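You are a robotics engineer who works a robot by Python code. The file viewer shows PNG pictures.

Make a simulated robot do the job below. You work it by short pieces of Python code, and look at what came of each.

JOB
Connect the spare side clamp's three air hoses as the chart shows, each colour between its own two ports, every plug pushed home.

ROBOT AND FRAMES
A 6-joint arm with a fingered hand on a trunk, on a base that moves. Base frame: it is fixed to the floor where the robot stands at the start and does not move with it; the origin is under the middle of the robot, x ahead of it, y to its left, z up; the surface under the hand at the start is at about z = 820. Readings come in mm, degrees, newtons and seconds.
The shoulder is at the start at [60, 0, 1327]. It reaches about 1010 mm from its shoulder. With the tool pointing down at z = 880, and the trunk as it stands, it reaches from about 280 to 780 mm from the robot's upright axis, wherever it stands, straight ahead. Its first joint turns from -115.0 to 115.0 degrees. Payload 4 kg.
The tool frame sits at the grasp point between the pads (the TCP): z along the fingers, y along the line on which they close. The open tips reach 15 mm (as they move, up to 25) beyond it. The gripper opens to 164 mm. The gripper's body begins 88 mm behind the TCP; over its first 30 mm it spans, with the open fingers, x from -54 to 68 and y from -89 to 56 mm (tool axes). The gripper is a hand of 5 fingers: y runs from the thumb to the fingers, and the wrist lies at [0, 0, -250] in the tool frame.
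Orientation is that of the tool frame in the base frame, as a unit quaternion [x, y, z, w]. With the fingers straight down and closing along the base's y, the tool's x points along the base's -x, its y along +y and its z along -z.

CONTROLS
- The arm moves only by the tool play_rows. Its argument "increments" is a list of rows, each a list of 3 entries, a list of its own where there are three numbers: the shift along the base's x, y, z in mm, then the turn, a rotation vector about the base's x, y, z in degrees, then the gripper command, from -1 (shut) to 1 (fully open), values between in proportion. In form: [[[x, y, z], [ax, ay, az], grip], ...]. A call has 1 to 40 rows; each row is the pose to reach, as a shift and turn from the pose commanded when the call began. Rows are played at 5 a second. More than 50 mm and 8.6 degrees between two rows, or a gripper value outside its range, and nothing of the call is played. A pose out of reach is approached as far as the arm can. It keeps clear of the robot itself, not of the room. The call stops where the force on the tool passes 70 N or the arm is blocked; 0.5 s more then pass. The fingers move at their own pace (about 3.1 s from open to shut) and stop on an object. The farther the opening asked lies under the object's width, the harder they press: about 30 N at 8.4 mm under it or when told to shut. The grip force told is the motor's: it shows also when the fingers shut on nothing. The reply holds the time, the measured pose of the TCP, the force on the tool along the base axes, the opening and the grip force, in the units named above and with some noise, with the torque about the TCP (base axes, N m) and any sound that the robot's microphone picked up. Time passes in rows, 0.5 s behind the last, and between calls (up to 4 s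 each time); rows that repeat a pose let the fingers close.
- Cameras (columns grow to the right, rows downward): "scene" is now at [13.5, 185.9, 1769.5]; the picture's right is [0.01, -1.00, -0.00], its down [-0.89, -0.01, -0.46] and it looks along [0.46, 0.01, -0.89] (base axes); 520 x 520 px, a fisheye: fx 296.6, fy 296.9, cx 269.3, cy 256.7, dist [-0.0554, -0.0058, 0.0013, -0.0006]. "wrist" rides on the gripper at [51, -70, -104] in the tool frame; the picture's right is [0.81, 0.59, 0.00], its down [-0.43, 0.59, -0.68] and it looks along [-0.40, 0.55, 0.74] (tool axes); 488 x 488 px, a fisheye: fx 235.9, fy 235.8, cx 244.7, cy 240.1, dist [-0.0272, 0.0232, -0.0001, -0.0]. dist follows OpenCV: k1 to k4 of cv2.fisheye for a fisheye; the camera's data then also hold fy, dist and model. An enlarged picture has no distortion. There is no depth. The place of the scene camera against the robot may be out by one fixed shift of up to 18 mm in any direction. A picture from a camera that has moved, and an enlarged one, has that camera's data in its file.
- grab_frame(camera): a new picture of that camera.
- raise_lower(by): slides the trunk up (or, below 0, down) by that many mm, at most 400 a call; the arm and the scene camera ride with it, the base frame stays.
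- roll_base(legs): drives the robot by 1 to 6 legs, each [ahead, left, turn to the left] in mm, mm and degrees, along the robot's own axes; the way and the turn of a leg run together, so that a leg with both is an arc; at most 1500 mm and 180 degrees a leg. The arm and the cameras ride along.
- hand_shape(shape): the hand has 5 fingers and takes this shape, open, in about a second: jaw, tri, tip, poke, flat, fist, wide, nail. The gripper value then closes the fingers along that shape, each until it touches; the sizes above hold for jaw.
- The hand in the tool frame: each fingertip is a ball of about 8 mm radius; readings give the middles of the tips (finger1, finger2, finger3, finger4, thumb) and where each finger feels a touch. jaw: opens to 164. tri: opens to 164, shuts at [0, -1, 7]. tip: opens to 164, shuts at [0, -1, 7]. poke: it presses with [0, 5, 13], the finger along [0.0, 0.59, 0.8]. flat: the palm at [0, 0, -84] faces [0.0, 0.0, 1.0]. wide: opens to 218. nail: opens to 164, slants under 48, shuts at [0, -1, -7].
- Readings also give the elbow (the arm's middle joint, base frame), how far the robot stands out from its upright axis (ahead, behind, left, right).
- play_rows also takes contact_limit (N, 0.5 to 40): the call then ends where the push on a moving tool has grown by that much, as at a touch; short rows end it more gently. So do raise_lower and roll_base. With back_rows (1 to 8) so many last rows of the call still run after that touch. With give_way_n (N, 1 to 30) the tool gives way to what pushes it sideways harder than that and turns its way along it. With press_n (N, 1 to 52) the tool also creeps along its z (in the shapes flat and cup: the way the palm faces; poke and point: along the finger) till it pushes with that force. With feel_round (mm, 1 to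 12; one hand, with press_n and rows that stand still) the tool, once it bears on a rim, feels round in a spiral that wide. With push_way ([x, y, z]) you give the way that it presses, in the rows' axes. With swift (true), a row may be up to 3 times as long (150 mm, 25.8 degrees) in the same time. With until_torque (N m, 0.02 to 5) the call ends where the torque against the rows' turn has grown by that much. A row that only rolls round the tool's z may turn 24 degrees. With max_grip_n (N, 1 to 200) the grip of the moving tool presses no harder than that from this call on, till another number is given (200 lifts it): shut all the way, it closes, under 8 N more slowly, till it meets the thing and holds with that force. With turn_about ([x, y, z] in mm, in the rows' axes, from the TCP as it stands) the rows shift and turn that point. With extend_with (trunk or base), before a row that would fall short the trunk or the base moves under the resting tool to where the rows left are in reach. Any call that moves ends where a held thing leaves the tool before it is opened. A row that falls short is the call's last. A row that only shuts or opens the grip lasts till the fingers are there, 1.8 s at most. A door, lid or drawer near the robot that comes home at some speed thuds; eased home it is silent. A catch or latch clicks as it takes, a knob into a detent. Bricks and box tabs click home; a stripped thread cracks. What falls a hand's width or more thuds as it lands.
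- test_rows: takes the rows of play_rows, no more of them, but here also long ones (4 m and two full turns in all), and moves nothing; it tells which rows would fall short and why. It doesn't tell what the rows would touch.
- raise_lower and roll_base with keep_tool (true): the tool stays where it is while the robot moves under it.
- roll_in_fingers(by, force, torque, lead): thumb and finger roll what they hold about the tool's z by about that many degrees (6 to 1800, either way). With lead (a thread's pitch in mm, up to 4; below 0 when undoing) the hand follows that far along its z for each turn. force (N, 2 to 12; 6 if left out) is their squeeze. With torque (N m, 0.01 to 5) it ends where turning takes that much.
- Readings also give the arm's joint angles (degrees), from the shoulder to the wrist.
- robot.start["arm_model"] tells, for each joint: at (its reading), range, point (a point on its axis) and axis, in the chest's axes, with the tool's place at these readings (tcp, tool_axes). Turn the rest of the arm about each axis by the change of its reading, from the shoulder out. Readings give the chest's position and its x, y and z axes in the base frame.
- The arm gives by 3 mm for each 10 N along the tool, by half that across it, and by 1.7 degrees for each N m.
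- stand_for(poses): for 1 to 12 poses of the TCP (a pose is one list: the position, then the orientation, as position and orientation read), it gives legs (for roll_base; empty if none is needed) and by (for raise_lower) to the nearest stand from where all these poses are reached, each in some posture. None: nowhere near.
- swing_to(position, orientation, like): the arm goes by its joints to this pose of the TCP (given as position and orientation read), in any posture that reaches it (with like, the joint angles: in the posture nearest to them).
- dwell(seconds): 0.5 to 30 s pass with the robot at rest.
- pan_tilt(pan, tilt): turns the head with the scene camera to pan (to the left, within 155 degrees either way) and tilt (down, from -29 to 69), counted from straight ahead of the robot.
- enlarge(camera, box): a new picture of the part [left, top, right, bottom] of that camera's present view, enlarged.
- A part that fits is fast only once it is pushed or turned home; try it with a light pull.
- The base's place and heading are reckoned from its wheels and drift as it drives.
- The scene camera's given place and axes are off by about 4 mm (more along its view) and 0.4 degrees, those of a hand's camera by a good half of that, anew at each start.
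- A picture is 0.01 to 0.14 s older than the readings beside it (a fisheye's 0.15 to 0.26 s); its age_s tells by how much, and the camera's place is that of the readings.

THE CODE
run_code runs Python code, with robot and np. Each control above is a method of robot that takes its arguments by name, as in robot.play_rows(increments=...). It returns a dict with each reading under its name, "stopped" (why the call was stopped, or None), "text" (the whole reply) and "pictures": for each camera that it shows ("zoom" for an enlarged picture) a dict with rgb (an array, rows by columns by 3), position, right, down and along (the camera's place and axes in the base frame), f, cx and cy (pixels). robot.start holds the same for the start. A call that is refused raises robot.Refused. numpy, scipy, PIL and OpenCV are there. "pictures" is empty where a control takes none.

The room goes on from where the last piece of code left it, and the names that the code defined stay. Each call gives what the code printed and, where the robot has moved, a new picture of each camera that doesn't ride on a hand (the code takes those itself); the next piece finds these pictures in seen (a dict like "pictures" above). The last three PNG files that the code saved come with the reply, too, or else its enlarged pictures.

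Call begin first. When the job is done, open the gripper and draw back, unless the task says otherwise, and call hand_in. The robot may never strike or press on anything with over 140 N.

Request:
begin()

```text
The code runs in /workdir/runs/start0.
time: 0.0
position: [370.1, -325.6, 1110.4]
orientation: [0.0, 1.0, 0.0, -0.001]
force: [0.6, 0.1, -0.3]
torque: [0.0, 0.02, 0.03]
gripper_width: 164.2
finger_force: 0.1
shape: jaw
fingertips: [[85.3, -28.1, 7.6], [53.5, 72.8, 7.6], [-53.1, 73.5, 7.0], [-85.0, -27.9, 6.8], [0.6, -90.4, 6.5]]
joint angles: [46.4, 20.1, 0.0, 119.8, 0.0, 40.2, -136.4]
elbow: [168.9, -114.6, 1647.6]
trunk travel left (down, up): [-855.0, 135.0]
robot x, y, heading: [-0.5, 2.3, -0.0]
stands out: [466.0, 308.0, 308.0, 424.0]
chest position: [-0.5, -1.2, 1326.4]
chest axes: [[1.0, 0.0, -0.0008], [0.0, 1.0, 0.0003], [0.0008, -0.0003, 1.0]]
head pan, tilt: [0.8, 62.8]
at 0 s; pictures: scene
```

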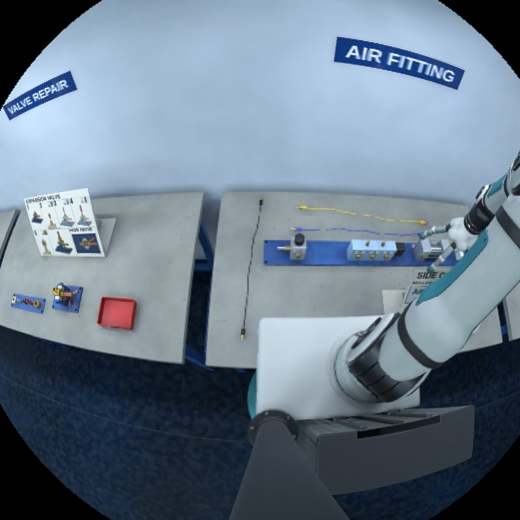

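```python
import numpy as np, cv2
from PIL import Image
print(robot.start.keys())
print(robot.start['arm_model'])
def save(p,name):
    Image.fromarray(p['rgb'] if isinstance(p,dict) else p).save(name)
r=robot.grab_frame(camera='wrist'); print({k:v for k,v in r['pictures']['wrist'].items() if k!='rgb'})
save(r['pictures']['wrist'],'w.png')
r=robot.enlarge(camera='scene',box=[220,170,400,350]); save(r['pictures']['zoom'],'z1.png');print({k:v for k,v in r['pictures']['zoom'].items() if k!='rgb'}, r['pictures']['zoom']['rgb'].shape)
r=robot.enlarge(camera='scene',box=[340,170,520,350]); save(r['pictures']['zoom'],'z2.png')
```

```text
dict_keys(['stopped', 'text', 'time', 'position', 'orientation', 'force', 'torque', 'gripper_width', 'finger_force', 'shape', 'fingertips', 'joint angles', 'elbow', 'trunk travel left (down, up)', 'robot x, y, heading', 'stands out', 'chest position', 'chest axes', 'head pan, tilt', 'pictures', 'arm_model'])
{'at': [46.43, 20.06, 0.0, 119.75, -0.01, 40.2, -136.42], 'range': [[-112.0, 112.0], [-18.0, 155.0], [0.0, 0.0], [2.0, 147.0], [-164.0, 164.0], [-81.0, 81.0], [-172.0, 172.0]], 'point': [[59.0, 0.4, -99.6], [59.0, 0.4, 0.4], [83.9, -25.8, 99.8], [167.3, -113.7, 318.5], [245.5, -195.7, 244.9], [367.9, -324.3, 35.1], [367.9, -324.3, -34.9]], 'axis': [[0.0008, -0.0003, -1.0], [0.7245, 0.6893, 0.0003], [0.0, 0.0, 0.0], [0.7245, 0.6893, 0.0003], [0.4454, -0.4678, -0.7634], [0.7244, 0.6893, 0.0002], [0.0006, -0.0003, -1.0]], 'slides': [False, False, False, False, False, False, False], 'tcp': [368.0, -324.4, -214.9], 'tool_axes': [[-1.0, 0.0, -0.0006], [0.0, 1.0, -0.0003], [0.0006, -0.0003, -1.0]]}
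{'position': array([ 319.9, -395.1, 1215.9]), 'right': array([-8.091e-01,  5.877e-01, -3.000e-04]), 'down': array([0.4326, 0.596 , 0.6766]), 'along': array([ 0.3978,  0.5473, -0.7364]), 'f': 235.9, 'cx': 244.7, 'cy': 240.1, 'fy': 235.8, 'dist': array([-0.0272,  0.0232, -0.0001, -0.    ]), 'model': 'fisheye', 'age_s': 0.2}
{'position': array([  13.5,  185.9, 1769.5]), 'right': array([ 1.310e-02, -9.999e-01, -3.000e-04]), 'down': array([-0.8897, -0.0115, -0.4564]), 'along': array([ 0.4563,  0.0063, -0.8898]), 'f': 758.1, 'cx': 136.6, 'cy': 249.2, 'age_s': 0.2} (520, 520, 3)
at 0 s; pictures: w.png, z1.png, z2.png
```

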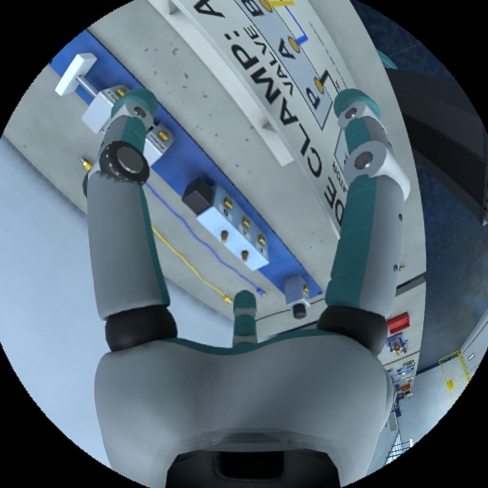

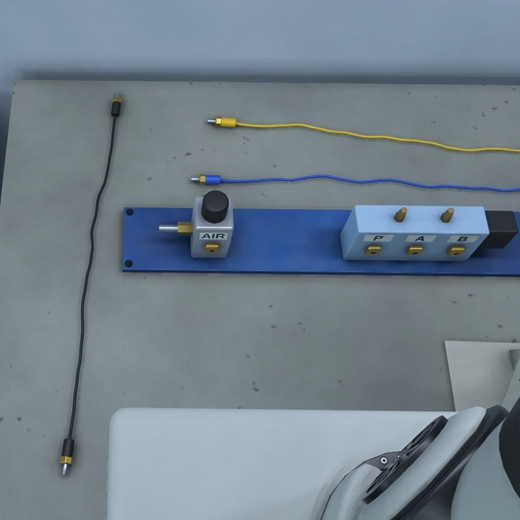

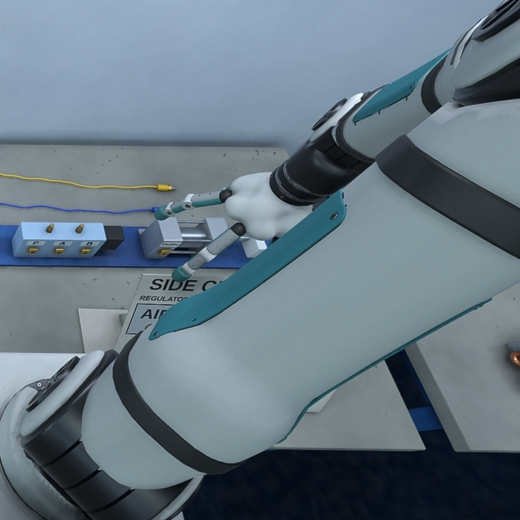

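```python
from scipy.spatial.transform import Rotation as Rot
import math
S={'last':robot.start}
def ray(p,u,v):
    fx=p['f']; fy=p.get('fy',fx)
    x=(u-p['cx'])/fx; y=(v-p['cy'])/fy
    if p.get('model')=='fisheye':
        td=math.hypot(x,y); k=p['dist']; t=td
        for _ in range(20):
            t=td/(1+k[0]*t**2+k[1]*t**4+k[2]*t**6+k[3]*t**8)
        s=math.sin(t)/td if td>1e-9 else 1
        d=np.array([x*s,y*s,math.cos(t)])
    else:
        d=np.array([x,y,1.]); d/=np.linalg.norm(d)
    w=d[0]*np.array(p['right'])+d[1]*np.array(p['down'])+d[2]*np.array(p['along'])
    return np.array(p['position'],float), w/np.linalg.norm(w)
def onz(p,u,v,z):
    o,d=ray(p,u,v); return o+d*(z-o[2])/d[2]
def onax(p,u,v,ax,val):
    o,d=ray(p,u,v); return o+d*(val-o[ax])/d[ax]
def proj(p,X):
    d=np.array(X,float)-np.array(p['position']); c=np.array([d@np.array(p['right']),d@np.array(p['down']),d@np.array(p['along'])])
    fx=p['f']; fy=p.get('fy',fx)
    if p.get('model')=='fisheye':
        r=math.hypot(c[0],c[1]); t=math.atan2(r,c[2]); k=p['dist']
        td=t*(1+k[0]*t**2+k[1]*t**4+k[2]*t**6+k[3]*t**8)
        return np.array([p['cx']+fx*td*c[0]/r,p['cy']+fy*td*c[1]/r])
    return np.array([p['cx']+fx*c[0]/c[2],p['cy']+fy*c[1]/c[2]])
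def tri(obs):
    A=np.zeros((3,3));b=np.zeros(3);rs=[]
    for p,u,v in obs:
        o,d=ray(p,u,v); M=np.eye(3)-np.outer(d,d); A+=M;b+=M@o; rs.append((o,M))
    X=np.linalg.solve(A,b)
    return X,[round(float(np.linalg.norm(M@(X-o))),2) for o,M in rs]
def brief(r):
    print('t',r.get('time'),'pos',r['position'],'q',r['orientation'],'F',r['force'],'T',r['torque'],'w',r['gripper_width'],'ff',r['finger_force'],'stopped:',r['stopped'])
CMD={'p':np.array(robot.start['position'],float),'R':Rot.from_quat(robot.start['orientation']),'g':1.0}
def sync(r):
    S['last']=r; CMD['p']=np.array(r['position'],float); CMD['R']=Rot.from_quat(r['orientation'])
def mkrows(p,R,g,step,astep):
    dp=np.array(p,float)-CMD['p']; rv=(R*CMD['R'].inv()).as_rotvec(degrees=True)
    n=max(1,int(math.ceil(max(np.linalg.norm(dp)/step,np.linalg.norm(rv)/astep))))
    return [[list(map(float,dp*(i+1)/n)),list(map(float,rv*(i+1)/n)),float(g)] for i in range(n)]
print(robot.start['text'])
print(robot.test_rows(increments=[[[0,0,100],[0,0,0],1],[[0,300,100],[0,0,0],1],[[0,650,100],[0,0,0],1]])['text'])
```

```text
time: 0.0
position: [370.1, -325.6, 1110.4]
orientation: [0.0, 1.0, 0.0, -0.001]
force: [0.6, 0.1, -0.3]
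torque: [0.0, 0.02, 0.03]
gripper_width: 164.2
finger_force: 0.1
shape: jaw
fingertips: [[85.3, -28.1, 7.6], [53.5, 72.8, 7.6], [-53.1, 73.5, 7.0], [-85.0, -27.9, 6.8], [0.6, -90.4, 6.5]]
joint angles: [46.4, 20.1, 0.0, 119.8, 0.0, 40.2, -136.4]
elbow: [168.9, -114.6, 1647.6]
trunk travel left (down, up): [-855.0, 135.0]
robot x, y, heading: [-0.5, 2.3, -0.0]
stands out: [466.0, 308.0, 308.0, 424.0]
chest position: [-0.5, -1.2, 1326.4]
chest axes: [[1.0, 0.0, -0.0008], [0.0, 1.0, 0.0003], [0.0008, -0.0003, 1.0]]
head pan, tilt: [0.8, 62.8]
every row is in reach
fingertips at the last pose, as now bent (base frame): [[284.0, 297.0, 1205.0], [316.0, 398.0, 1205.0], [422.0, 398.0, 1205.0], [454.0, 297.0, 1205.0], [369.0, 235.0, 1205.0]]
at 0 s; pictures: scene
```

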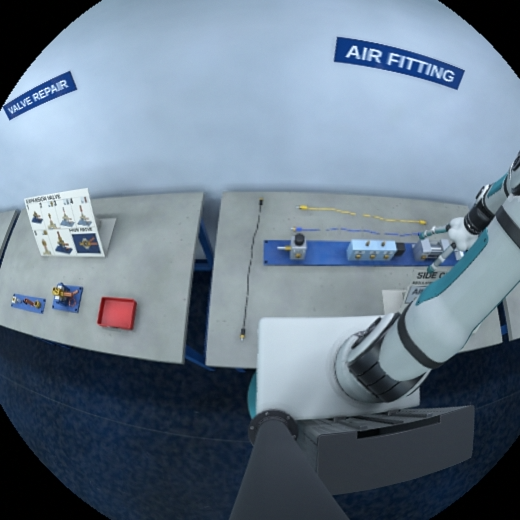

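```python
def go(p=None,R=None,g=None,step=40,astep=8,quiet=False,**kw):
    p=CMD['p'] if p is None else np.array(p,float); R=CMD['R'] if R is None else R; g=CMD['g'] if g is None else g
    rows=mkrows(p,R,g,step,astep)
    assert len(rows)<=40, len(rows)
    r=robot.play_rows(increments=rows,**kw)
    S['last']=r; CMD['g']=g
    if r['stopped'] or np.linalg.norm(np.array(r['position'])-p)>6: 
        print('!!',r['text']); sync(r)
    else:
        CMD['p']=p.copy(); CMD['R']=R
    if not quiet: brief(r)
    return r
R0=Rot.from_quat([0,1,0,0])
def Rz(a): return Rot.from_euler('z',a,degrees=True)
r=go([370,-325,1190])
r=go([120,-560,1190],Rz(-40)*R0)
print(r['text'])
```

```text
t 0.9 pos [367.8, -325.7, 1191.3] q [0.0, 1.0, -0.001, 0.0] F [-0.6, 0.8, -0.3] T [0.0, -0.01, 0.01] w 164.2 ff 0.2 stopped: None
t 3.8 pos [118.9, -561.9, 1193.2] q [0.343, 0.939, 0.0, 0.0] F [-0.4, 0.0, -0.2] T [0.02, 0.0, -0.03] w 164.2 ff 0.1 stopped: None
time: 3.8
position: [118.9, -561.9, 1193.2]
orientation: [0.343, 0.939, 0.0, 0.0]
force: [-0.4, 0.0, -0.2]
torque: [0.02, 0.0, -0.03]
gripper_width: 164.2
finger_force: 0.1
shape: jaw
fingertips: [[85.3, -28.1, 7.6], [53.5, 72.8, 7.6], [-53.1, 73.5, 7.0], [-85.0, -27.9, 6.8], [0.6, -90.4, 6.5]]
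joint angles: [83.9, 27.7, 0.0, 93.8, -0.1, 58.4, -133.8]
elbow: [80.1, -199.8, 1621.3]
joints allow a turn about the tool's z of: [300.0, -30.0]
trunk travel left (down, up): [-855.0, 135.0]
robot x, y, heading: [-0.5, 2.3, -0.0]
stands out: [308.0, 308.0, 308.0, 651.0]
chest position: [0.8, -1.2, 1326.8]
chest axes: [[1.0, 0.0, 0.0001], [0.0, 1.0, 0.0012], [-0.0001, -0.0012, 1.0]]
head pan, tilt: [0.8, 62.8]
at 4 s; pictures: scene
```

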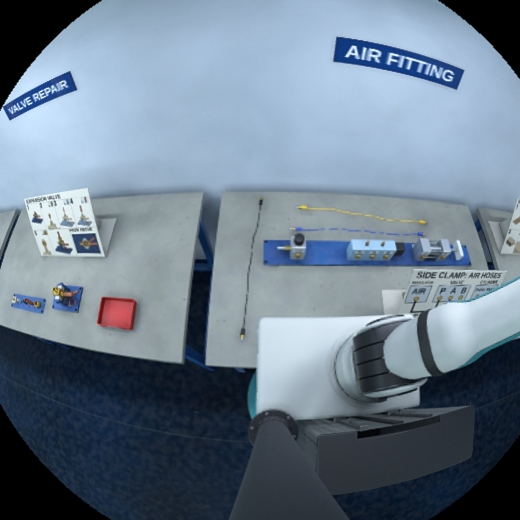

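```python
def zoom(cam,box,name=None):
    r=robot.enlarge(camera=cam,box=[int(b) for b in box]); p=r['pictures']['zoom']
    if name: save(p,name)
    return p
def grab(cam,name=None):
    r=robot.grab_frame(camera=cam); p=r['pictures'][cam]
    if name: save(p,name)
    return p
zc=zoom('scene',[395,230,515,350],'z1.png')
zcy=zoom('scene',[395,200,485,290],'z2.png')
w=grab('wrist','w.png')
```

```text
at 4 s; pictures: z1.png, z2.png, w.png
```

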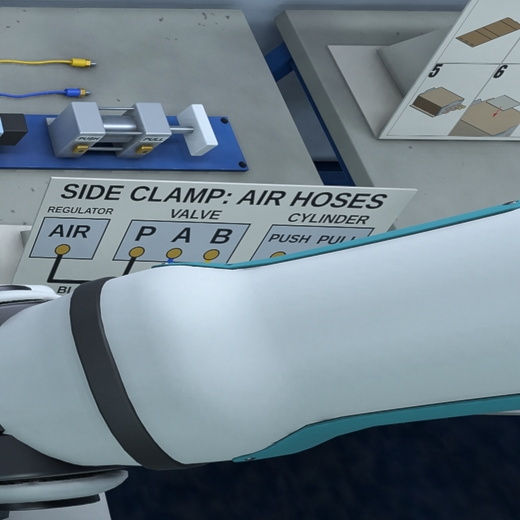

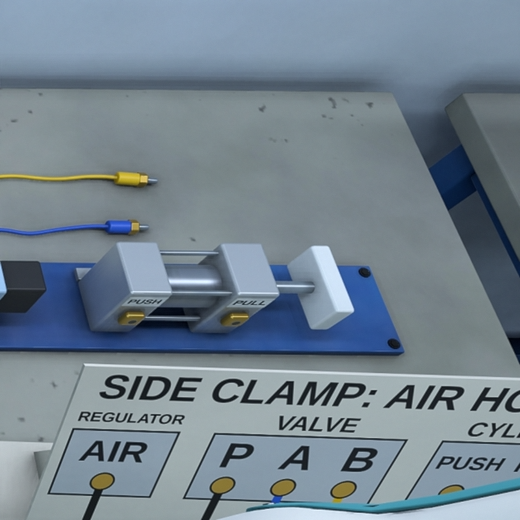

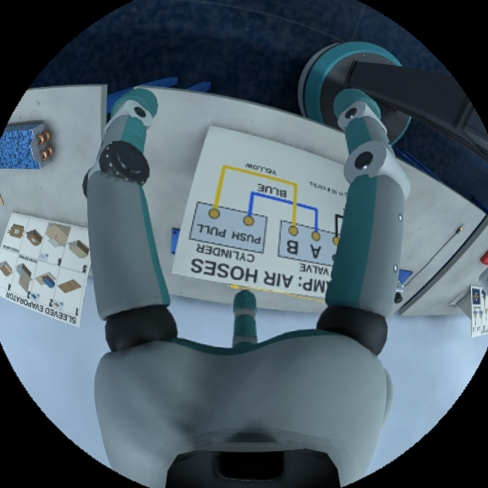

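```python
r=go([130,-470,1170])
w=grab('wrist','w.png')
z=zoom('wrist',[130,90,370,330]); save(z['rgb'][::-1,::-1].copy(),'z1.png')
```

```text
t 5.0 pos [130.8, -468.9, 1171.2] q [0.343, 0.939, -0.001, 0.0] F [-0.5, 0.4, -0.1] T [0.02, 0.02, 0.01] w 164.2 ff 0.0 stopped: None
at 5 s; pictures: scene, w.png, z1.png
```

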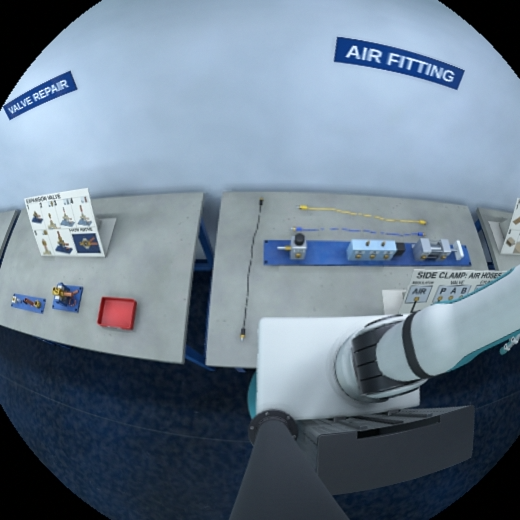

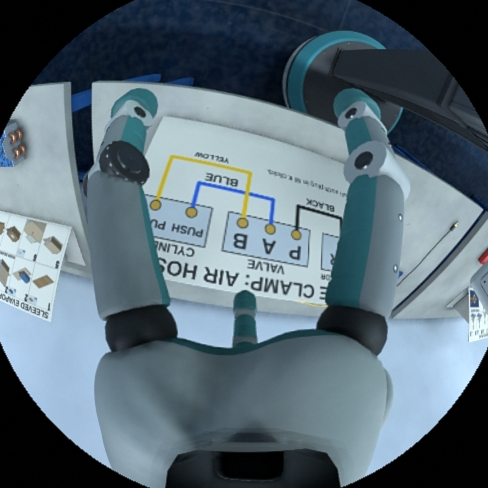

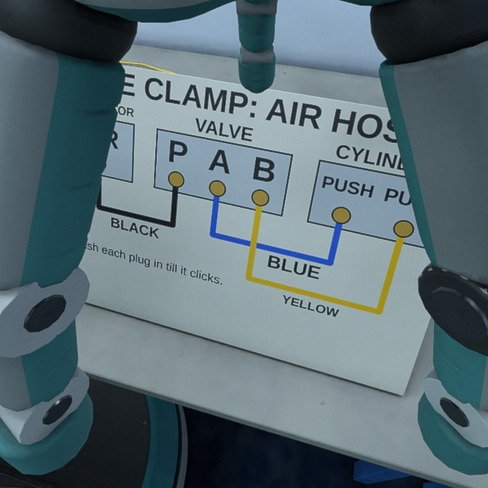

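```python
za=zoom('scene',[275,215,335,275],'z1.png')
zb=zoom('scene',[340,215,410,285],'z2.png')
zc=zoom('scene',[215,300,275,360],'z3.png')
sc=grab('scene')
for n,(u,v) in dict(blackfar=(261,202),blacknear=(243,336),yelL=(302,208),yelR=(423,222),bluL=(297,229),bluR=(420,234),plateFL=(263,265),plateBL=(264,240),tableFL=(206,366),tableBL=(222,192),tableBR=(470,206),chartfoot=(384,290)).items():
    print(n,onz(sc,u,v,822).round(0))
```

```text
blackfar [746. 229. 822.]
blacknear [209. 274. 822.]
yelL [719.  65. 822.]
yelR [ 677. -474.  822.]
bluL [619.  88. 822.]
bluR [ 614. -440.  822.]
plateFL [466. 214. 822.]
plateBL [568. 213. 822.]
tableFL [102. 391. 822.]
tableBL [800. 394. 822.]
tableBR [ 800. -820.  822.]
chartfoot [ 369. -224.  822.]
at 5 s; pictures: z1.png, z2.png, z3.png
```

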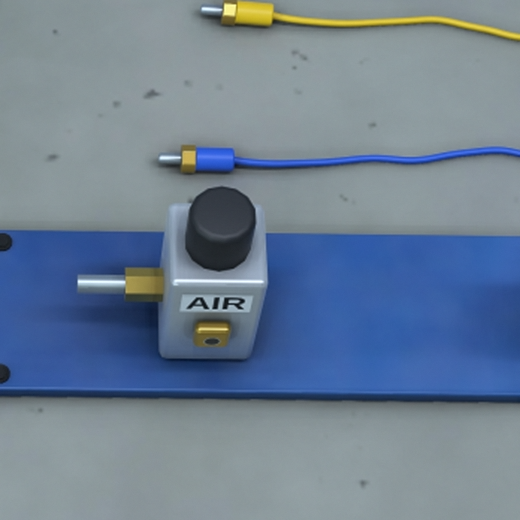

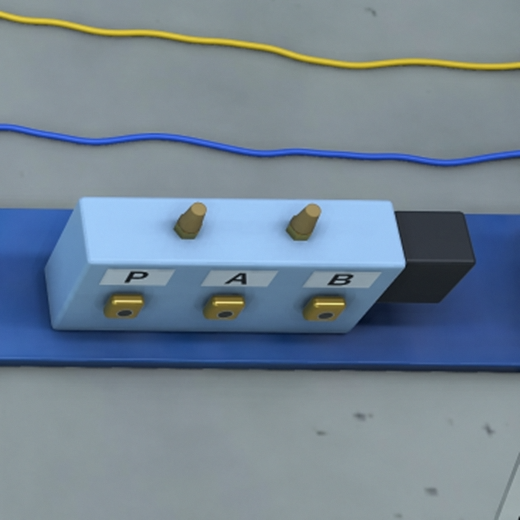

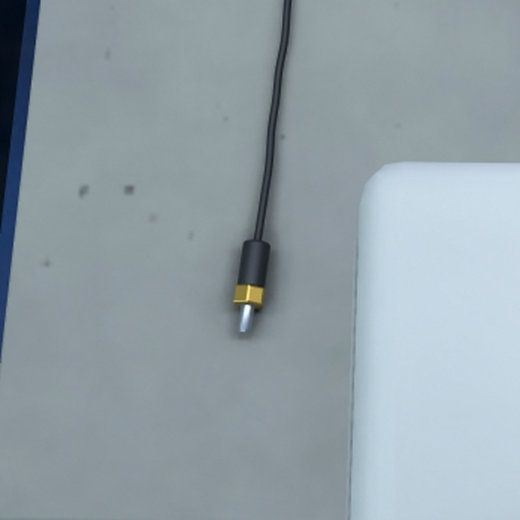

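```python
def hold(g,n=3,**kw):
    r=robot.play_rows(increments=[[[0,0,0],[0,0,0],float(g)]]*n,**kw); S['last']=r; CMD['g']=g; return r
r=go([130,-470,1200])
ims=[]
for sh in ['tri','tip','nail']:
    r=robot.hand_shape(shape=sh); print(sh,'open',r['gripper_width'],r['fingertips'])
    for g in [-0.3,-0.55,-0.8]:
        r=hold(g); print(sh,g,r['gripper_width'],r['fingertips'])
    ims.append(grab('wrist')['rgb'])
save(np.hstack(ims),'w.png')
```

```text
t 5.7 pos [129.8, -467.5, 1202.6] q [0.343, 0.939, -0.001, 0.0] F [-0.3, 0.5, -0.6] T [0.01, -0.01, -0.01] w 164.2 ff 0.0 stopped: None
tri open 164.2 [[108.1, -34.4, -7.1], [53.5, 72.8, 7.6], [-53.1, 73.5, 7.0], [-108.3, -34.1, -6.9], [0.6, -90.4, 6.5]]
tri -0.3 55.2 [[114.0, -36.9, -11.3], [20.4, 28.9, 7.7], [-19.7, 28.6, 7.4], [-113.3, -36.4, -10.4], [0.0, -35.5, 6.9]]
tri -0.55 36.5 [[112.5, -37.7, -10.7], [15.8, 20.3, 6.4], [-14.6, 20.9, 5.6], [-111.9, -36.8, -9.8], [-0.2, -25.9, 7.0]]
tri -0.8 14.5 [[111.5, -35.9, -11.0], [8.6, 12.1, 6.3], [-9.6, 12.1, 5.8], [-111.6, -37.0, -11.5], [0.0, -15.3, 6.8]]
tip open 156.9 [[113.5, -37.0, -11.5], [50.6, 71.0, 8.8], [-51.0, 70.4, 7.9], [-113.0, -36.9, -11.0], [-0.8, -90.2, 6.3]]
tip -0.3 57.3 [[113.5, -37.0, -11.5], [20.1, 27.5, 6.1], [-21.3, 28.1, 6.3], [-113.0, -36.9, -11.0], [0.2, -36.5, 5.6]]
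tip -0.55 37.1 [[110.0, -35.9, -7.9], [15.5, 20.3, 5.9], [-15.1, 20.7, 5.5], [-109.8, -35.8, -8.1], [0.0, -26.0, 6.2]]
tip -0.8 17.5 [[111.3, -36.3, -10.2], [9.3, 11.8, 6.5], [-9.2, 11.4, 5.8], [-109.8, -35.8, -8.1], [-0.1, -16.2, 5.8]]
nail open 155.5 [[113.3, -37.2, -10.4], [52.3, 70.8, 8.2], [-52.3, 70.8, 8.1], [-109.8, -35.8, -8.1], [-0.2, -89.3, 6.9]]
nail -0.3 57.1 [[108.8, -36.0, -6.4], [21.8, 28.8, -2.1], [-21.8, 28.5, -1.7], [-111.4, -36.2, -9.0], [-0.7, -37.5, -1.7]]
nail -0.55 37.1 [[110.1, -34.9, -7.9], [16.4, 21.6, -8.1], [-16.1, 20.9, -7.7], [-113.2, -36.9, -11.1], [0.2, -26.2, -7.2]]
nail -0.8 15.9 [[109.8, -35.0, -8.5], [10.6, 12.2, -7.1], [-9.8, 12.3, -6.9], [-112.5, -37.0, -11.9], [0.1, -15.6, -8.8]]
at 28 s; pictures: scene, w.png
```

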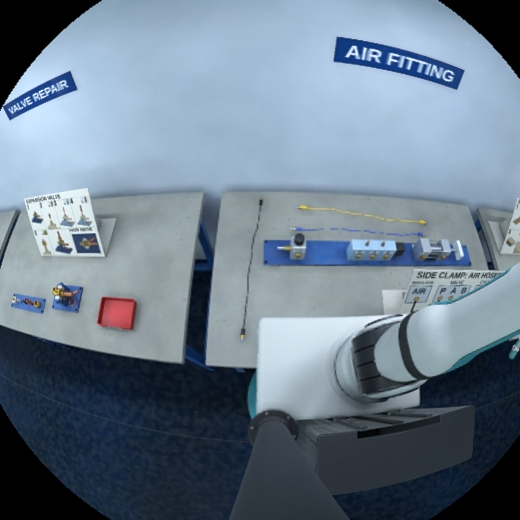

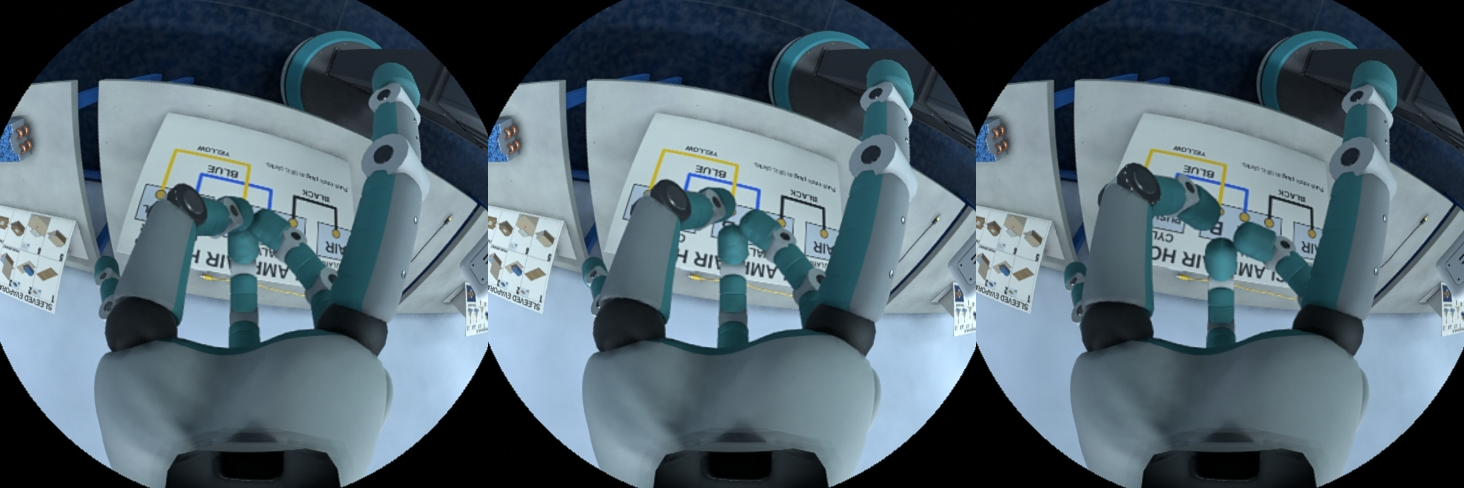

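```python
r=robot.hand_shape(shape='tri'); CMD['g']=1.0
V={}
r=go([400,-560,1190],R0)
V['a']=grab('wrist','w1.png')
r=go([450,-330,1150],R0)
V['b']=grab('wrist','w2.png')
r=go([380,-150,1150],Rz(-110)*R0)
V['c']=grab('wrist','w3.png')
```

```text
t 30.7 pos [395.1, -558.9, 1188.8] q [-0.001, 1.0, -0.001, 0.002] F [0.3, -0.4, 0.2] T [0.01, 0.02, -0.02] w 163.4 ff 0.0 stopped: None
t 33.0 pos [448.4, -329.8, 1154.3] q [-0.001, 1.0, 0.0, -0.001] F [0.7, 0.7, -0.5] T [-0.01, -0.01, 0.0] w 163.4 ff 0.1 stopped: None
t 36.8 pos [379.2, -151.0, 1152.5] q [0.82, 0.572, -0.002, 0.0] F [0.1, 0.0, 0.2] T [0.01, -0.01, -0.01] w 163.4 ff 0.0 stopped: None
at 37 s; pictures: scene, w1.png, w2.png, w3.png
```

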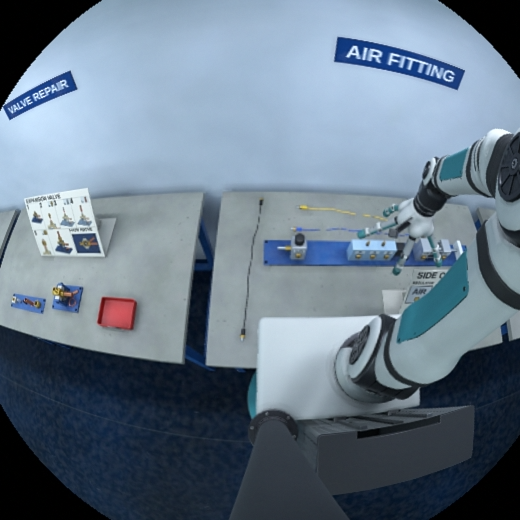

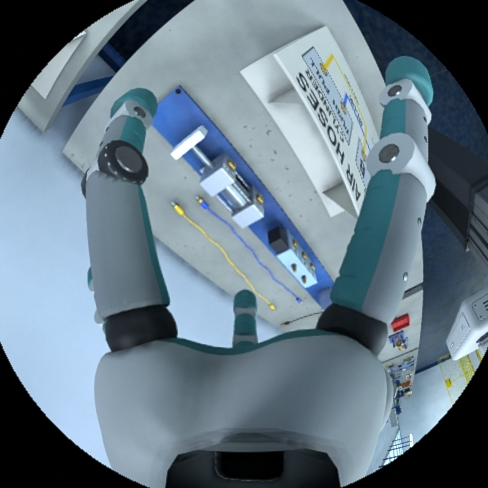

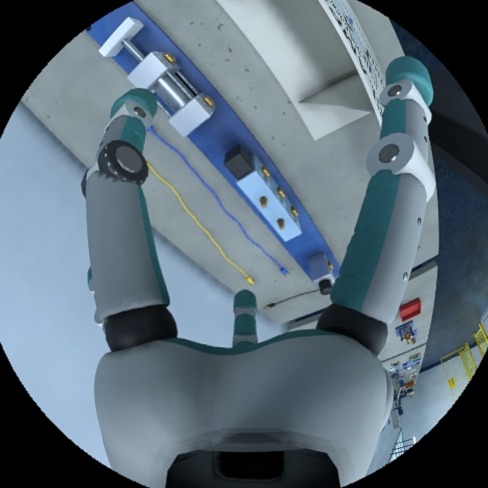

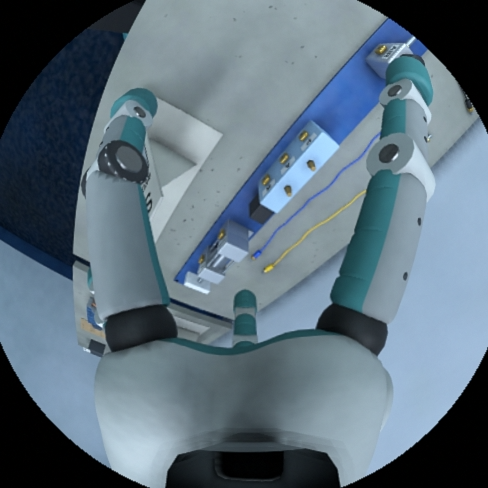

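```python
print('chart base back-left',tri([(V['a'],330,217),(V['b'],313,141),(V['c'],222,134)]))
print('chart base back-right',onz(V['a'],241,71,823))
print('chart top right',tri([(V['a'],272,56),(sc,507,271)]))
print('chart top left',tri([(V['a'],358,217),(sc,412,268)]))
print('P',tri([(V['b'],296,213),(V['c'],303,136),(za if 0 else zb,125,313)]))
print('A',tri([(V['b'],282,195),(V['c'],283,160),(zb,225,314)]))
print('B',tri([(V['b'],267,173),(V['c'],266,180),(zb,326,315)]))
print('AIR',tri([(V['b'],331,266),(V['c'],382,50),(za,212,341)]))
print('PUSH',tri([(V['a'],261,199),(V['b'],210,101),(zcy,131,320)]))
print('PULL',tri([(V['a'],232,165),(V['b'],171,58),(zcy,236,321)]))
print('muffler1 top',tri([(V['b'],280,226),(V['c'],312,167),(zb,198,208)]))
print('muffler2 top',tri([(V['b'],262,203),(V['c'],289,192),(zb,313,209)]))
print('valve top corner',tri([(V['b'],285,241),(V['c'],340,145),(zb,80,198)]))
print('knob top',tri([(V['b'],325,291),(za,221,211)]))
print('blue R',tri([(V['a'],202,203),(V['c'],256,255),(zcy,118,227)]))
print('yel R',tri([(V['a'],180,211),(V['c'],269,269),(zcy,128,179)]))
print('blue L',tri([(V['b'],283,271),(za,214,160)]))
print('yel L',tri([(V['b'],249,280),(za,254,14)]))
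```

```text
chart base back-left (array([ 370.63388918, -211.30796435,  821.98938608]), [2.73, 2.66, 3.48])
chart base back-right [ 358.21772116 -624.85506551  823.        ]
chart top right (array([ 319.5196782 , -625.43209456, 1090.78468061]), [4.02, 4.02])
chart top left (array([ 350.14161583, -286.10604969,  965.70010483]), [38.22, 38.22])
P (array([ 471.86794835, -119.64289225,  881.10165411]), [2.76, 0.79, 3.05])
A (array([ 472.34505415, -173.73140187,  882.47038559]), [4.02, 1.44, 4.03])
B (array([ 472.46518679, -226.46834295,  880.04235624]), [2.42, 1.71, 3.79])
AIR (array([475.51924623,  91.37178198, 873.90206787]), [1.51, 2.67, 2.97])
PUSH (array([ 474.31226237, -390.01872819,  876.05027998]), [2.73, 4.13, 2.75])
PULL (array([ 474.58884705, -488.32968571,  876.71524485]), [3.23, 5.55, 4.23])
muffler1 top (array([ 501.46270567, -146.37375671,  931.60669402]), [0.76, 4.03, 3.41])
muffler2 top (array([ 501.9544629 , -205.49091491,  930.10369858]), [0.51, 4.83, 4.64])
valve top corner (array([519.44011916, -91.42008054, 912.63376914]), [0.66, 2.79, 2.45])
knob top (array([509.70649164,  92.15870524, 940.48188368]), [0.93, 0.93])
blue R (array([ 608.9431147 , -438.73569116,  826.20524406]), [2.27, 2.86, 0.6])
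yel R (array([ 665.31257214, -458.15446849,  834.43301485]), [1.22, 1.72, 0.96])
blue L (array([611.50242149,  82.53692721, 828.61673611]), [0.44, 0.44])
yel L (array([712.20891831,  55.77543022, 831.36890764]), [0.73, 0.73])
at 37 s; pictures: none, as the robot has not moved
```

```python
r=go([450,-20,1180],Rz(-30)*R0)
r=go([450,60,1180],R0)
r=robot.raise_lower(by=-130); sync(r); brief(r); CMD['R']=R0
def look(X,half=45,name=None,cam='wrist'):
    p=grab(cam); u,v=proj(p,X); W=p['rgb'].shape[1]
    u=min(max(u,half),W-half); v=min(max(v,half),W-half)
    return zoom(cam,[u-half,v-half,u+half,v+half],name)
AIR=np.array([474,91,877.])
r=go([390,60,930],R0)
V['d']=grab('wrist','w.png')
a1=look(AIR,name='z1.png')
print(r['text'])
```

```text
t 39.3 pos [450.0, -17.8, 1180.3] q [0.261, 0.965, -0.002, 0.002] F [-0.6, -0.3, -0.6] T [-0.01, 0.02, -0.03] w 163.4 ff 0.1 stopped: None
t 40.9 pos [447.6, 59.4, 1179.5] q [-0.001, 1.0, 0.0, 0.0] F [0.4, 0.6, -1.0] T [0.02, 0.01, -0.05] w 163.4 ff 0.0 stopped: None
t 43.0 pos [448.8, 59.7, 1050.2] q [0.0, 1.0, 0.0, 0.0] F [-0.4, 0.4, -0.8] T [0.02, -0.01, 0.02] w 163.4 ff 0.1 stopped: None
t 44.3 pos [387.8, 58.6, 927.6] q [0.0, 1.0, 0.0, 0.0] F [-0.1, 0.8, -0.8] T [-0.02, 0.0, -0.01] w 163.4 ff 0.1 stopped: None
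time: 44.3
position: [387.8, 58.6, 927.6]
orientation: [0.0, 1.0, 0.0, 0.0]
force: [-0.1, 0.8, -0.8]
torque: [-0.02, 0.0, -0.01]
gripper_width: 163.4
finger_force: 0.1
shape: tri
fingertips: [[113.7, -36.9, -10.5], [53.3, 73.4, 6.9], [-53.0, 72.3, 6.3], [-113.4, -37.7, -11.8], [0.3, -90.4, 6.3]]
joint angles: [-9.9, 14.5, 0.0, 140.5, 0.1, 24.9, -80.4]
elbow: [188.0, 23.3, 1528.7]
joints allow a turn about the tool's z of: [250.0, -90.0]
trunk travel left (down, up): [-725.0, 265.0]
robot x, y, heading: [-0.5, 2.3, -0.0]
stands out: [514.0, 308.0, 308.0, 308.0]
chest position: [1.6, 1.7, 1196.5]
chest axes: [[1.0, 0.0, -0.001], [0.0, 1.0, -0.0011], [0.001, 0.0011, 1.0]]
head pan, tilt: [0.8, 62.8]
at 44 s; pictures: scene, w.png, z1.png
```

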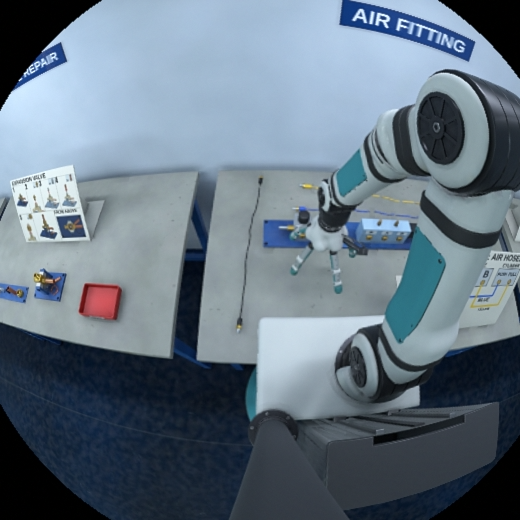

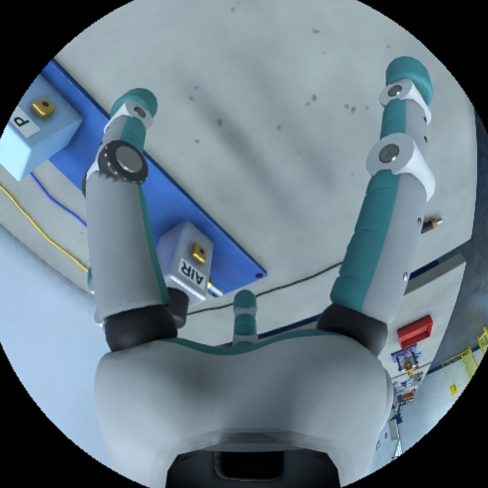

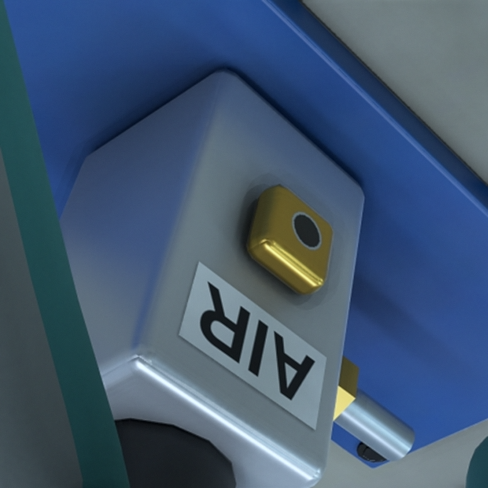

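```python
def settle():
    r=robot.dwell(seconds=0.5); S['last']=r; return r
def darkc(p,u,v,thr=None,rad=40):
    im=p['rgb'].astype(float); 
    g=cv2.GaussianBlur(im[...,0],(0,0),1.0)
    u=int(u);v=int(v); 
    base=g[v,u]
    if thr is None: thr=base+22
    m=(g<thr).astype(np.uint8); yy,xx=np.mgrid[:m.shape[0],:m.shape[1]]; m[(xx-u)**2+(yy-v)**2>rad**2]=0
    n,lab=cv2.connectedComponents(m); k=lab==lab[v,u]
    return xx[k].mean(),yy[k].mean(),int(k.sum())
settle(); a1=look(AIR)
r=go([350,110,875],R0); settle(); a2=look(AIR)
r=go([375,-20,880],R0); settle(); a3=look(AIR)
P=np.array([472,-120,878.])
r=go([370,-100,875],R0); settle(); p1=look(P)
r=go([390,-150,930],R0); settle(); p2=look(P)
save(np.hstack([a1['rgb'],a2['rgb'],a3['rgb']]),'z1.png');save(np.hstack([p1['rgb'],p2['rgb']]),'z2.png')
```

```text
t 45.8 pos [348.3, 107.6, 875.0] q [0.0, 1.0, 0.0, 0.001] F [0.4, 0.0, -1.0] T [-0.02, 0.0, 0.04] w 163.4 ff 0.0 stopped: None
t 47.6 pos [374.3, -21.2, 880.9] q [0.0, 1.0, 0.001, 0.0] F [-0.1, 0.7, -0.2] T [0.01, -0.01, 0.01] w 163.4 ff 0.1 stopped: None
!! time: 49.2
position: [368.0, -89.4, 881.9]
orientation: [-0.093, 0.996, -0.008, 0.01]
force: [4.8, 52.2, 8.9]
torque: [-0.49, -0.86, 6.0]
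gripper_width: 163.5
finger_force: 0.0
shape: tri
fingertips: [[113.7, -36.9, -10.5], [53.3, 73.4, 6.9], [-53.0, 72.3, 6.3], [-109.2, -12.9, -5.6], [0.3, -90.4, 6.3]]
touch: [-, -, -, [-112.5, -20.6, -6.2], -]
joint angles: [17.1, 22.1, 0.0, 142.2, -0.1, 14.4, -117.5]
elbow: [221.3, -47.1, 1510.5]
joints allow a turn about the tool's z of: [280.0, -60.0]
trunk travel left (down, up): [-725.0, 265.0]
robot x, y, heading: [-0.6, 1.0, 0.1]
stands out: [490.0, 308.0, 309.0, 308.0]
chest position: [1.2, 8.8, 1197.4]
chest axes: [[1.0, 0.0022, -0.0008], [-0.0022, 1.0, -0.0062], [0.0008, 0.0062, 1.0]]
head pan, tilt: [0.8, 62.8]
t 49.2 pos [368.0, -89.4, 881.9] q [-0.093, 0.996, -0.008, 0.01] F [4.8, 52.2, 8.9] T [-0.49, -0.86, 6.0] w 163.5 ff 0.0 stopped: None
!! time: 50.5
position: [360.3, -89.8, 881.6]
orientation: [-0.167, 0.986, -0.009, -0.011]
force: [-9.8, 25.1, -6.1]
torque: [-0.29, 0.54, 2.98]
gripper_width: 163.5
finger_force: 0.2
shape: tri
fingertips: [[113.7, -36.9, -10.5], [53.3, 73.4, 6.9], [-53.0, 72.3, 6.3], [-110.8, -30.0, -7.6], [0.3, -90.4, 6.3]]
touch: [-, -, -, [-115.6, -36.7, -10.5], -]
joint angles: [15.8, 21.9, 0.0, 142.0, -4.7, 16.8, -120.7]
elbow: [220.3, -48.3, 1511.0]
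joints allow a turn about the tool's z of: [290.0, -50.0]
trunk travel left (down, up): [-725.0, 265.0]
robot x, y, heading: [-0.4, 1.9, -0.3]
stands out: [488.0, 308.0, 309.0, 308.0]
chest position: [-0.4, 2.8, 1195.8]
chest axes: [[1.0, -0.0009, -0.0002], [0.0009, 1.0, -0.0027], [0.0002, 0.0027, 1.0]]
head pan, tilt: [0.7, 62.8]
stops so far: 1, the hardest at 75 N
stopped in row 2: the force on the tool passed its limit at 75 N (the readings are from after the stop); the commanded pose is now the measured one
t 50.5 pos [360.3, -89.8, 881.6] q [-0.167, 0.986, -0.009, -0.011] F [-9.8, 25.1, -6.1] T [-0.29, 0.54, 2.98] w 163.5 ff 0.2 stopped: stopped in row 2: the force on the tool passed its limit at 75 N (the readings are from after the stop); the commanded pose is now the measured one
at 51 s; hardest force stop 75 N; pictures: scene, z1.png, z2.png
```

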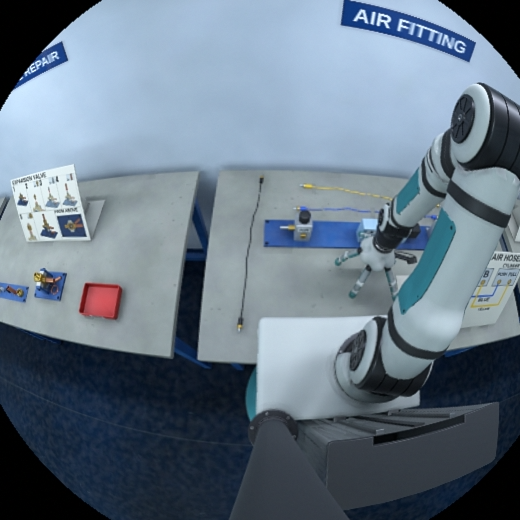

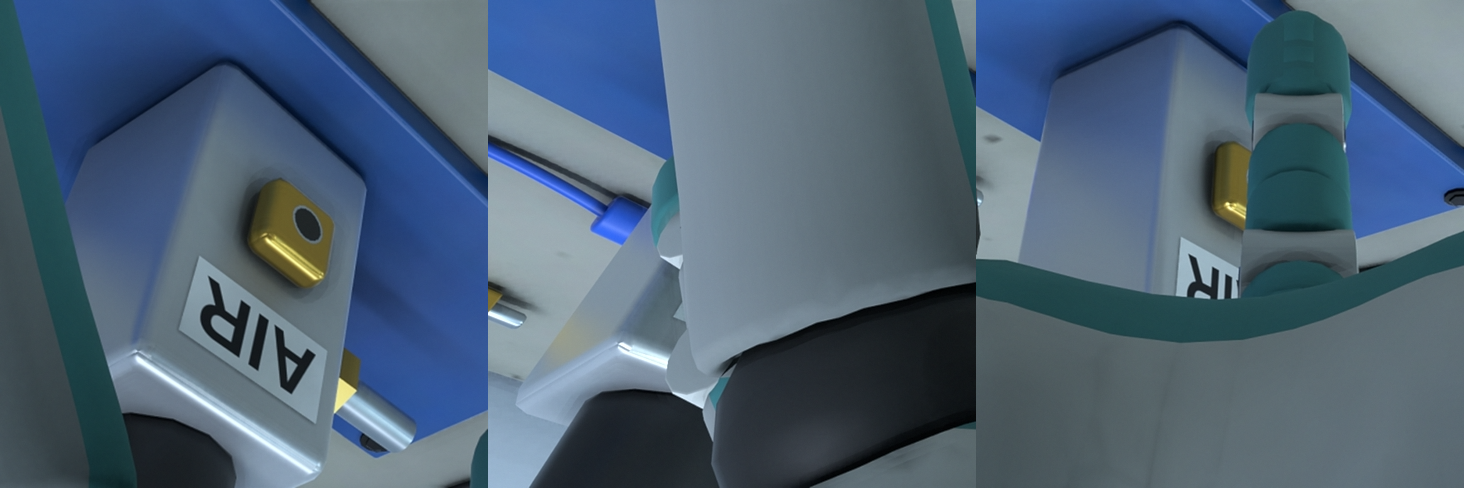

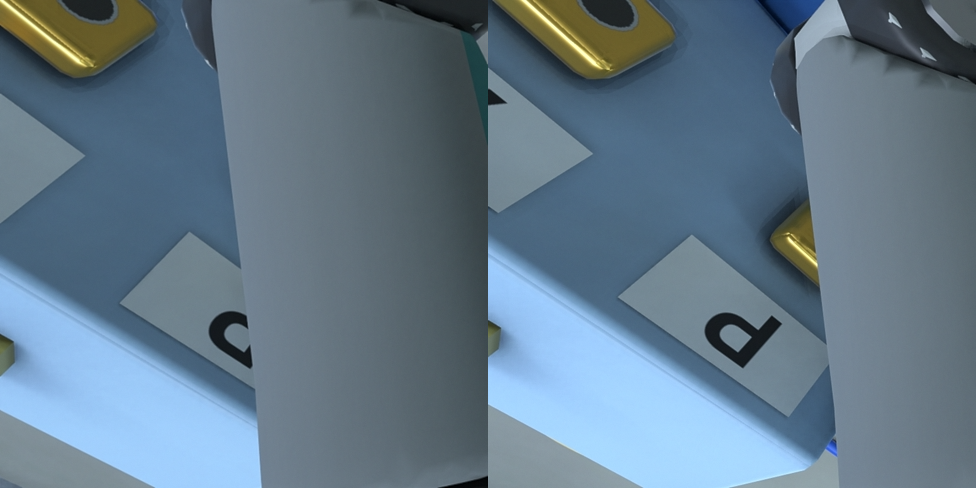

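```python
r=go(CMD['p']+np.array([-15,30,0]),step=10)
r=go([345,-30,900],R0,step=20)
r=go([345,20,980],R0)
print(r['text'])
z=zoom('scene',[350,200,440,290],'z1.png')
for n,X in dict(P=[472,-120,880],A=[472,-174,880]).items(): print(n,proj(z,X))
```

```text
t 52.3 pos [348.1, -62.0, 882.9] q [-0.129, 0.992, -0.007, -0.01] F [-4.1, 9.0, -1.5] T [-0.15, 0.27, 1.19] w 163.5 ff 0.1 stopped: None
!! time: 53.6
position: [355.9, -32.5, 903.4]
orientation: [0.061, 0.998, -0.002, 0.007]
force: [0.0, 0.8, -0.3]
torque: [-0.02, 0.02, 0.0]
gripper_width: 163.5
finger_force: 0.0
shape: tri
fingertips: [[113.7, -36.9, -10.5], [53.3, 73.4, 6.9], [-53.0, 72.3, 6.3], [-112.6, -37.4, -10.9], [0.3, -90.4, 6.3]]
joint angles: [6.8, 15.5, 0.0, 146.7, -0.1, 17.0, -89.7]
elbow: [190.8, -16.4, 1526.7]
joints allow a turn about the tool's z of: [0.0, 0.0]
trunk travel left (down, up): [-725.0, 265.0]
robot x, y, heading: [-7.5, -2.3, -0.1]
stands out: [476.0, 308.0, 308.0, 308.0]
chest position: [1.5, 1.8, 1197.2]
chest axes: [[1.0, 0.0009, -0.0008], [-0.0009, 1.0, -0.0007], [0.0008, 0.0007, 1.0]]
head pan, tilt: [0.8, 62.8]
stops so far: 1, the hardest at 75 N
t 53.6 pos [355.9, -32.5, 903.4] q [0.061, 0.998, -0.002, 0.007] F [0.0, 0.8, -0.3] T [-0.02, 0.02, 0.0] w 163.5 ff 0.0 stopped: None
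!! time: 53.8
position: [355.9, -32.5, 903.4]
orientation: [0.061, 0.998, -0.001, 0.007]
force: [-0.6, -0.7, 0.5]
torque: [-0.04, 0.0, -0.01]
gripper_width: 163.5
finger_force: 0.1
shape: tri
fingertips: [[113.7, -36.9, -10.5], [53.3, 73.4, 6.9], [-53.0, 72.3, 6.3], [-111.9, -37.0, -11.1], [0.3, -90.4, 6.3]]
joint angles: [6.9, 15.5, 0.0, 146.7, 0.1, 17.0, -89.9]
elbow: [190.8, -16.4, 1526.7]
out of reach, approached as far as the arm can: row 1 (row 1: joint 3 at its end (1 is at the shoulder); short by 31.0 mm and 2.0 degrees)
joints allow a turn about the tool's z of: [260.0, -80.0]
trunk travel left (down, up): [-725.0, 265.0]
robot x, y, heading: [-7.5, -2.3, -0.1]
stands out: [475.0, 308.0, 308.0, 308.0]
chest position: [1.5, 1.9, 1197.2]
chest axes: [[1.0, 0.0011, -0.0008], [-0.0011, 1.0, -0.0007], [0.0008, 0.0007, 1.0]]
head pan, tilt: [0.8, 62.8]
stops so far: 1, the hardest at 75 N
t 53.8 pos [355.9, -32.5, 903.4] q [0.061, 0.998, -0.001, 0.007] F [-0.6, -0.7, 0.5] T [-0.04, 0.0, -0.01] w 163.5 ff 0.1 stopped: None
time: 53.8
position: [355.9, -32.5, 903.4]
orientation: [0.061, 0.998, -0.001, 0.007]
force: [-0.6, -0.7, 0.5]
torque: [-0.04, 0.0, -0.01]
gripper_width: 163.5
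finger_force: 0.1
shape: tri
fingertips: [[113.7, -36.9, -10.5], [53.3, 73.4, 6.9], [-53.0, 72.3, 6.3], [-111.9, -37.0, -11.1], [0.3, -90.4, 6.3]]
joint angles: [6.9, 15.5, 0.0, 146.7, 0.1, 17.0, -89.9]
elbow: [190.8, -16.4, 1526.7]
out of reach, approached as far as the arm can: row 1 (row 1: joint 3 at its end (1 is at the shoulder); short by 31.0 mm and 2.0 degrees)
joints allow a turn about the tool's z of: [260.0, -80.0]
trunk travel left (down, up): [-725.0, 265.0]
robot x, y, heading: [-7.5, -2.3, -0.1]
stands out: [475.0, 308.0, 308.0, 308.0]
chest position: [1.5, 1.9, 1197.2]
chest axes: [[1.0, 0.0011, -0.0008], [-0.0011, 1.0, -0.0007], [0.0008, 0.0007, 1.0]]
head pan, tilt: [0.8, 62.8]
stops so far: 1, the hardest at 75 N
P [ 98.07310334 236.43598764]
A [178.26098979 237.4380959 ]
at 54 s; pictures: scene, z1.png
```

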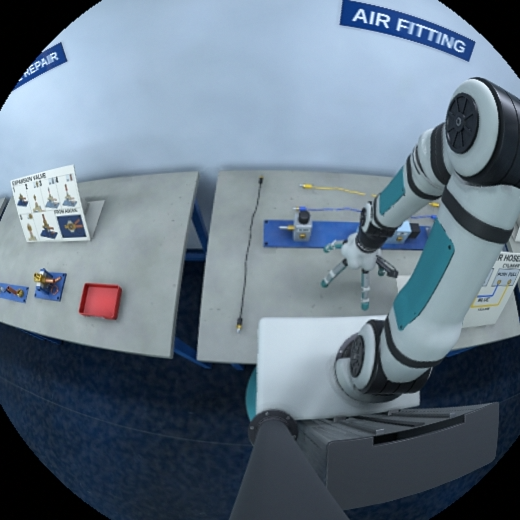

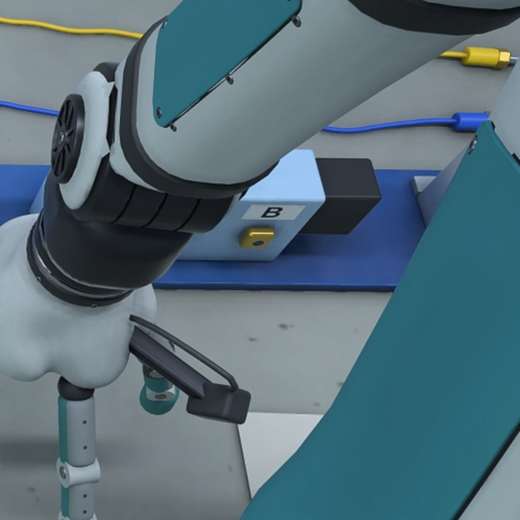

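```python
class Bad(Exception): pass
def go(p=None,R=None,g=None,step=40,astep=8,quiet=False,test=True,tol=6,**kw):
    p=CMD['p'] if p is None else np.array(p,float); R=CMD['R'] if R is None else R; g=CMD['g'] if g is None else g
    rows=mkrows(p,R,g,step,astep)
    assert len(rows)<=40, len(rows)
    if test:
        t=robot.test_rows(increments=rows)['text']
        if 'every row is in reach' not in t: raise Bad(t)
    r=robot.play_rows(increments=rows,**kw)
    S['last']=r; CMD['g']=g
    if r['stopped'] or np.linalg.norm(np.array(r['position'])-p)>tol or np.linalg.norm(r['force'])>15: 
        print('!!',r['text']); sync(r); raise Bad('stopped')
    CMD['p']=p.copy(); CMD['R']=R
    if not quiet: brief(r)
    return r
r=go([375,-10,925],R0,test=False)
r=go([430,40,1010],R0)
r=go([480,200,1050],R0,g=-0.8); r=hold(-0.8,8); r=settle(); brief(r); print(r['fingertips'])
H=[]
H.append((look(np.array(r['position'])+[0,0,40],half=65,cam='scene',name='z1.png'),r))
hw=grab('wrist'); 
r=go(R=Rz(-90)*R0); r=settle()
H.append((look(np.array(r['position'])+[0,0,40],half=65,cam='scene',name='z2.png'),r))
```

```text
t 54.6 pos [373.8, -10.6, 924.4] q [0.001, 1.0, 0.0, 0.002] F [0.4, -0.3, -0.8] T [-0.03, 0.01, 0.04] w 163.5 ff 0.0 stopped: None
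t 55.8 pos [429.5, 38.9, 1011.4] q [0.002, 1.0, 0.0, 0.001] F [-0.1, 0.3, -0.8] T [0.04, 0.03, 0.03] w 163.5 ff 0.0 stopped: None
t 57.3 pos [480.8, 199.2, 1050.3] q [0.002, 1.0, 0.0, 0.001] F [0.7, 0.1, 0.2] T [-0.02, -0.02, 0.05] w 93.5 ff 0.1 stopped: None
t 60.1 pos [479.1, 197.8, 1050.4] q [0.002, 1.0, 0.001, 0.002] F [-0.1, -0.3, 0.0] T [-0.04, -0.01, -0.01] w 17.0 ff 0.0 stopped: None
[[110.1, -34.9, -8.2], [10.1, 12.3, 5.4], [-10.0, 12.8, 7.7], [-113.2, -37.6, -11.2], [-0.3, -16.4, 7.6]]
t 63.0 pos [481.0, 198.8, 1048.6] q [0.709, 0.705, 0.0, 0.003] F [0.3, 1.0, 0.3] T [0.0, -0.02, -0.01] w 17.0 ff 0.0 stopped: None
at 63 s; pictures: scene, z1.png, z2.png
```

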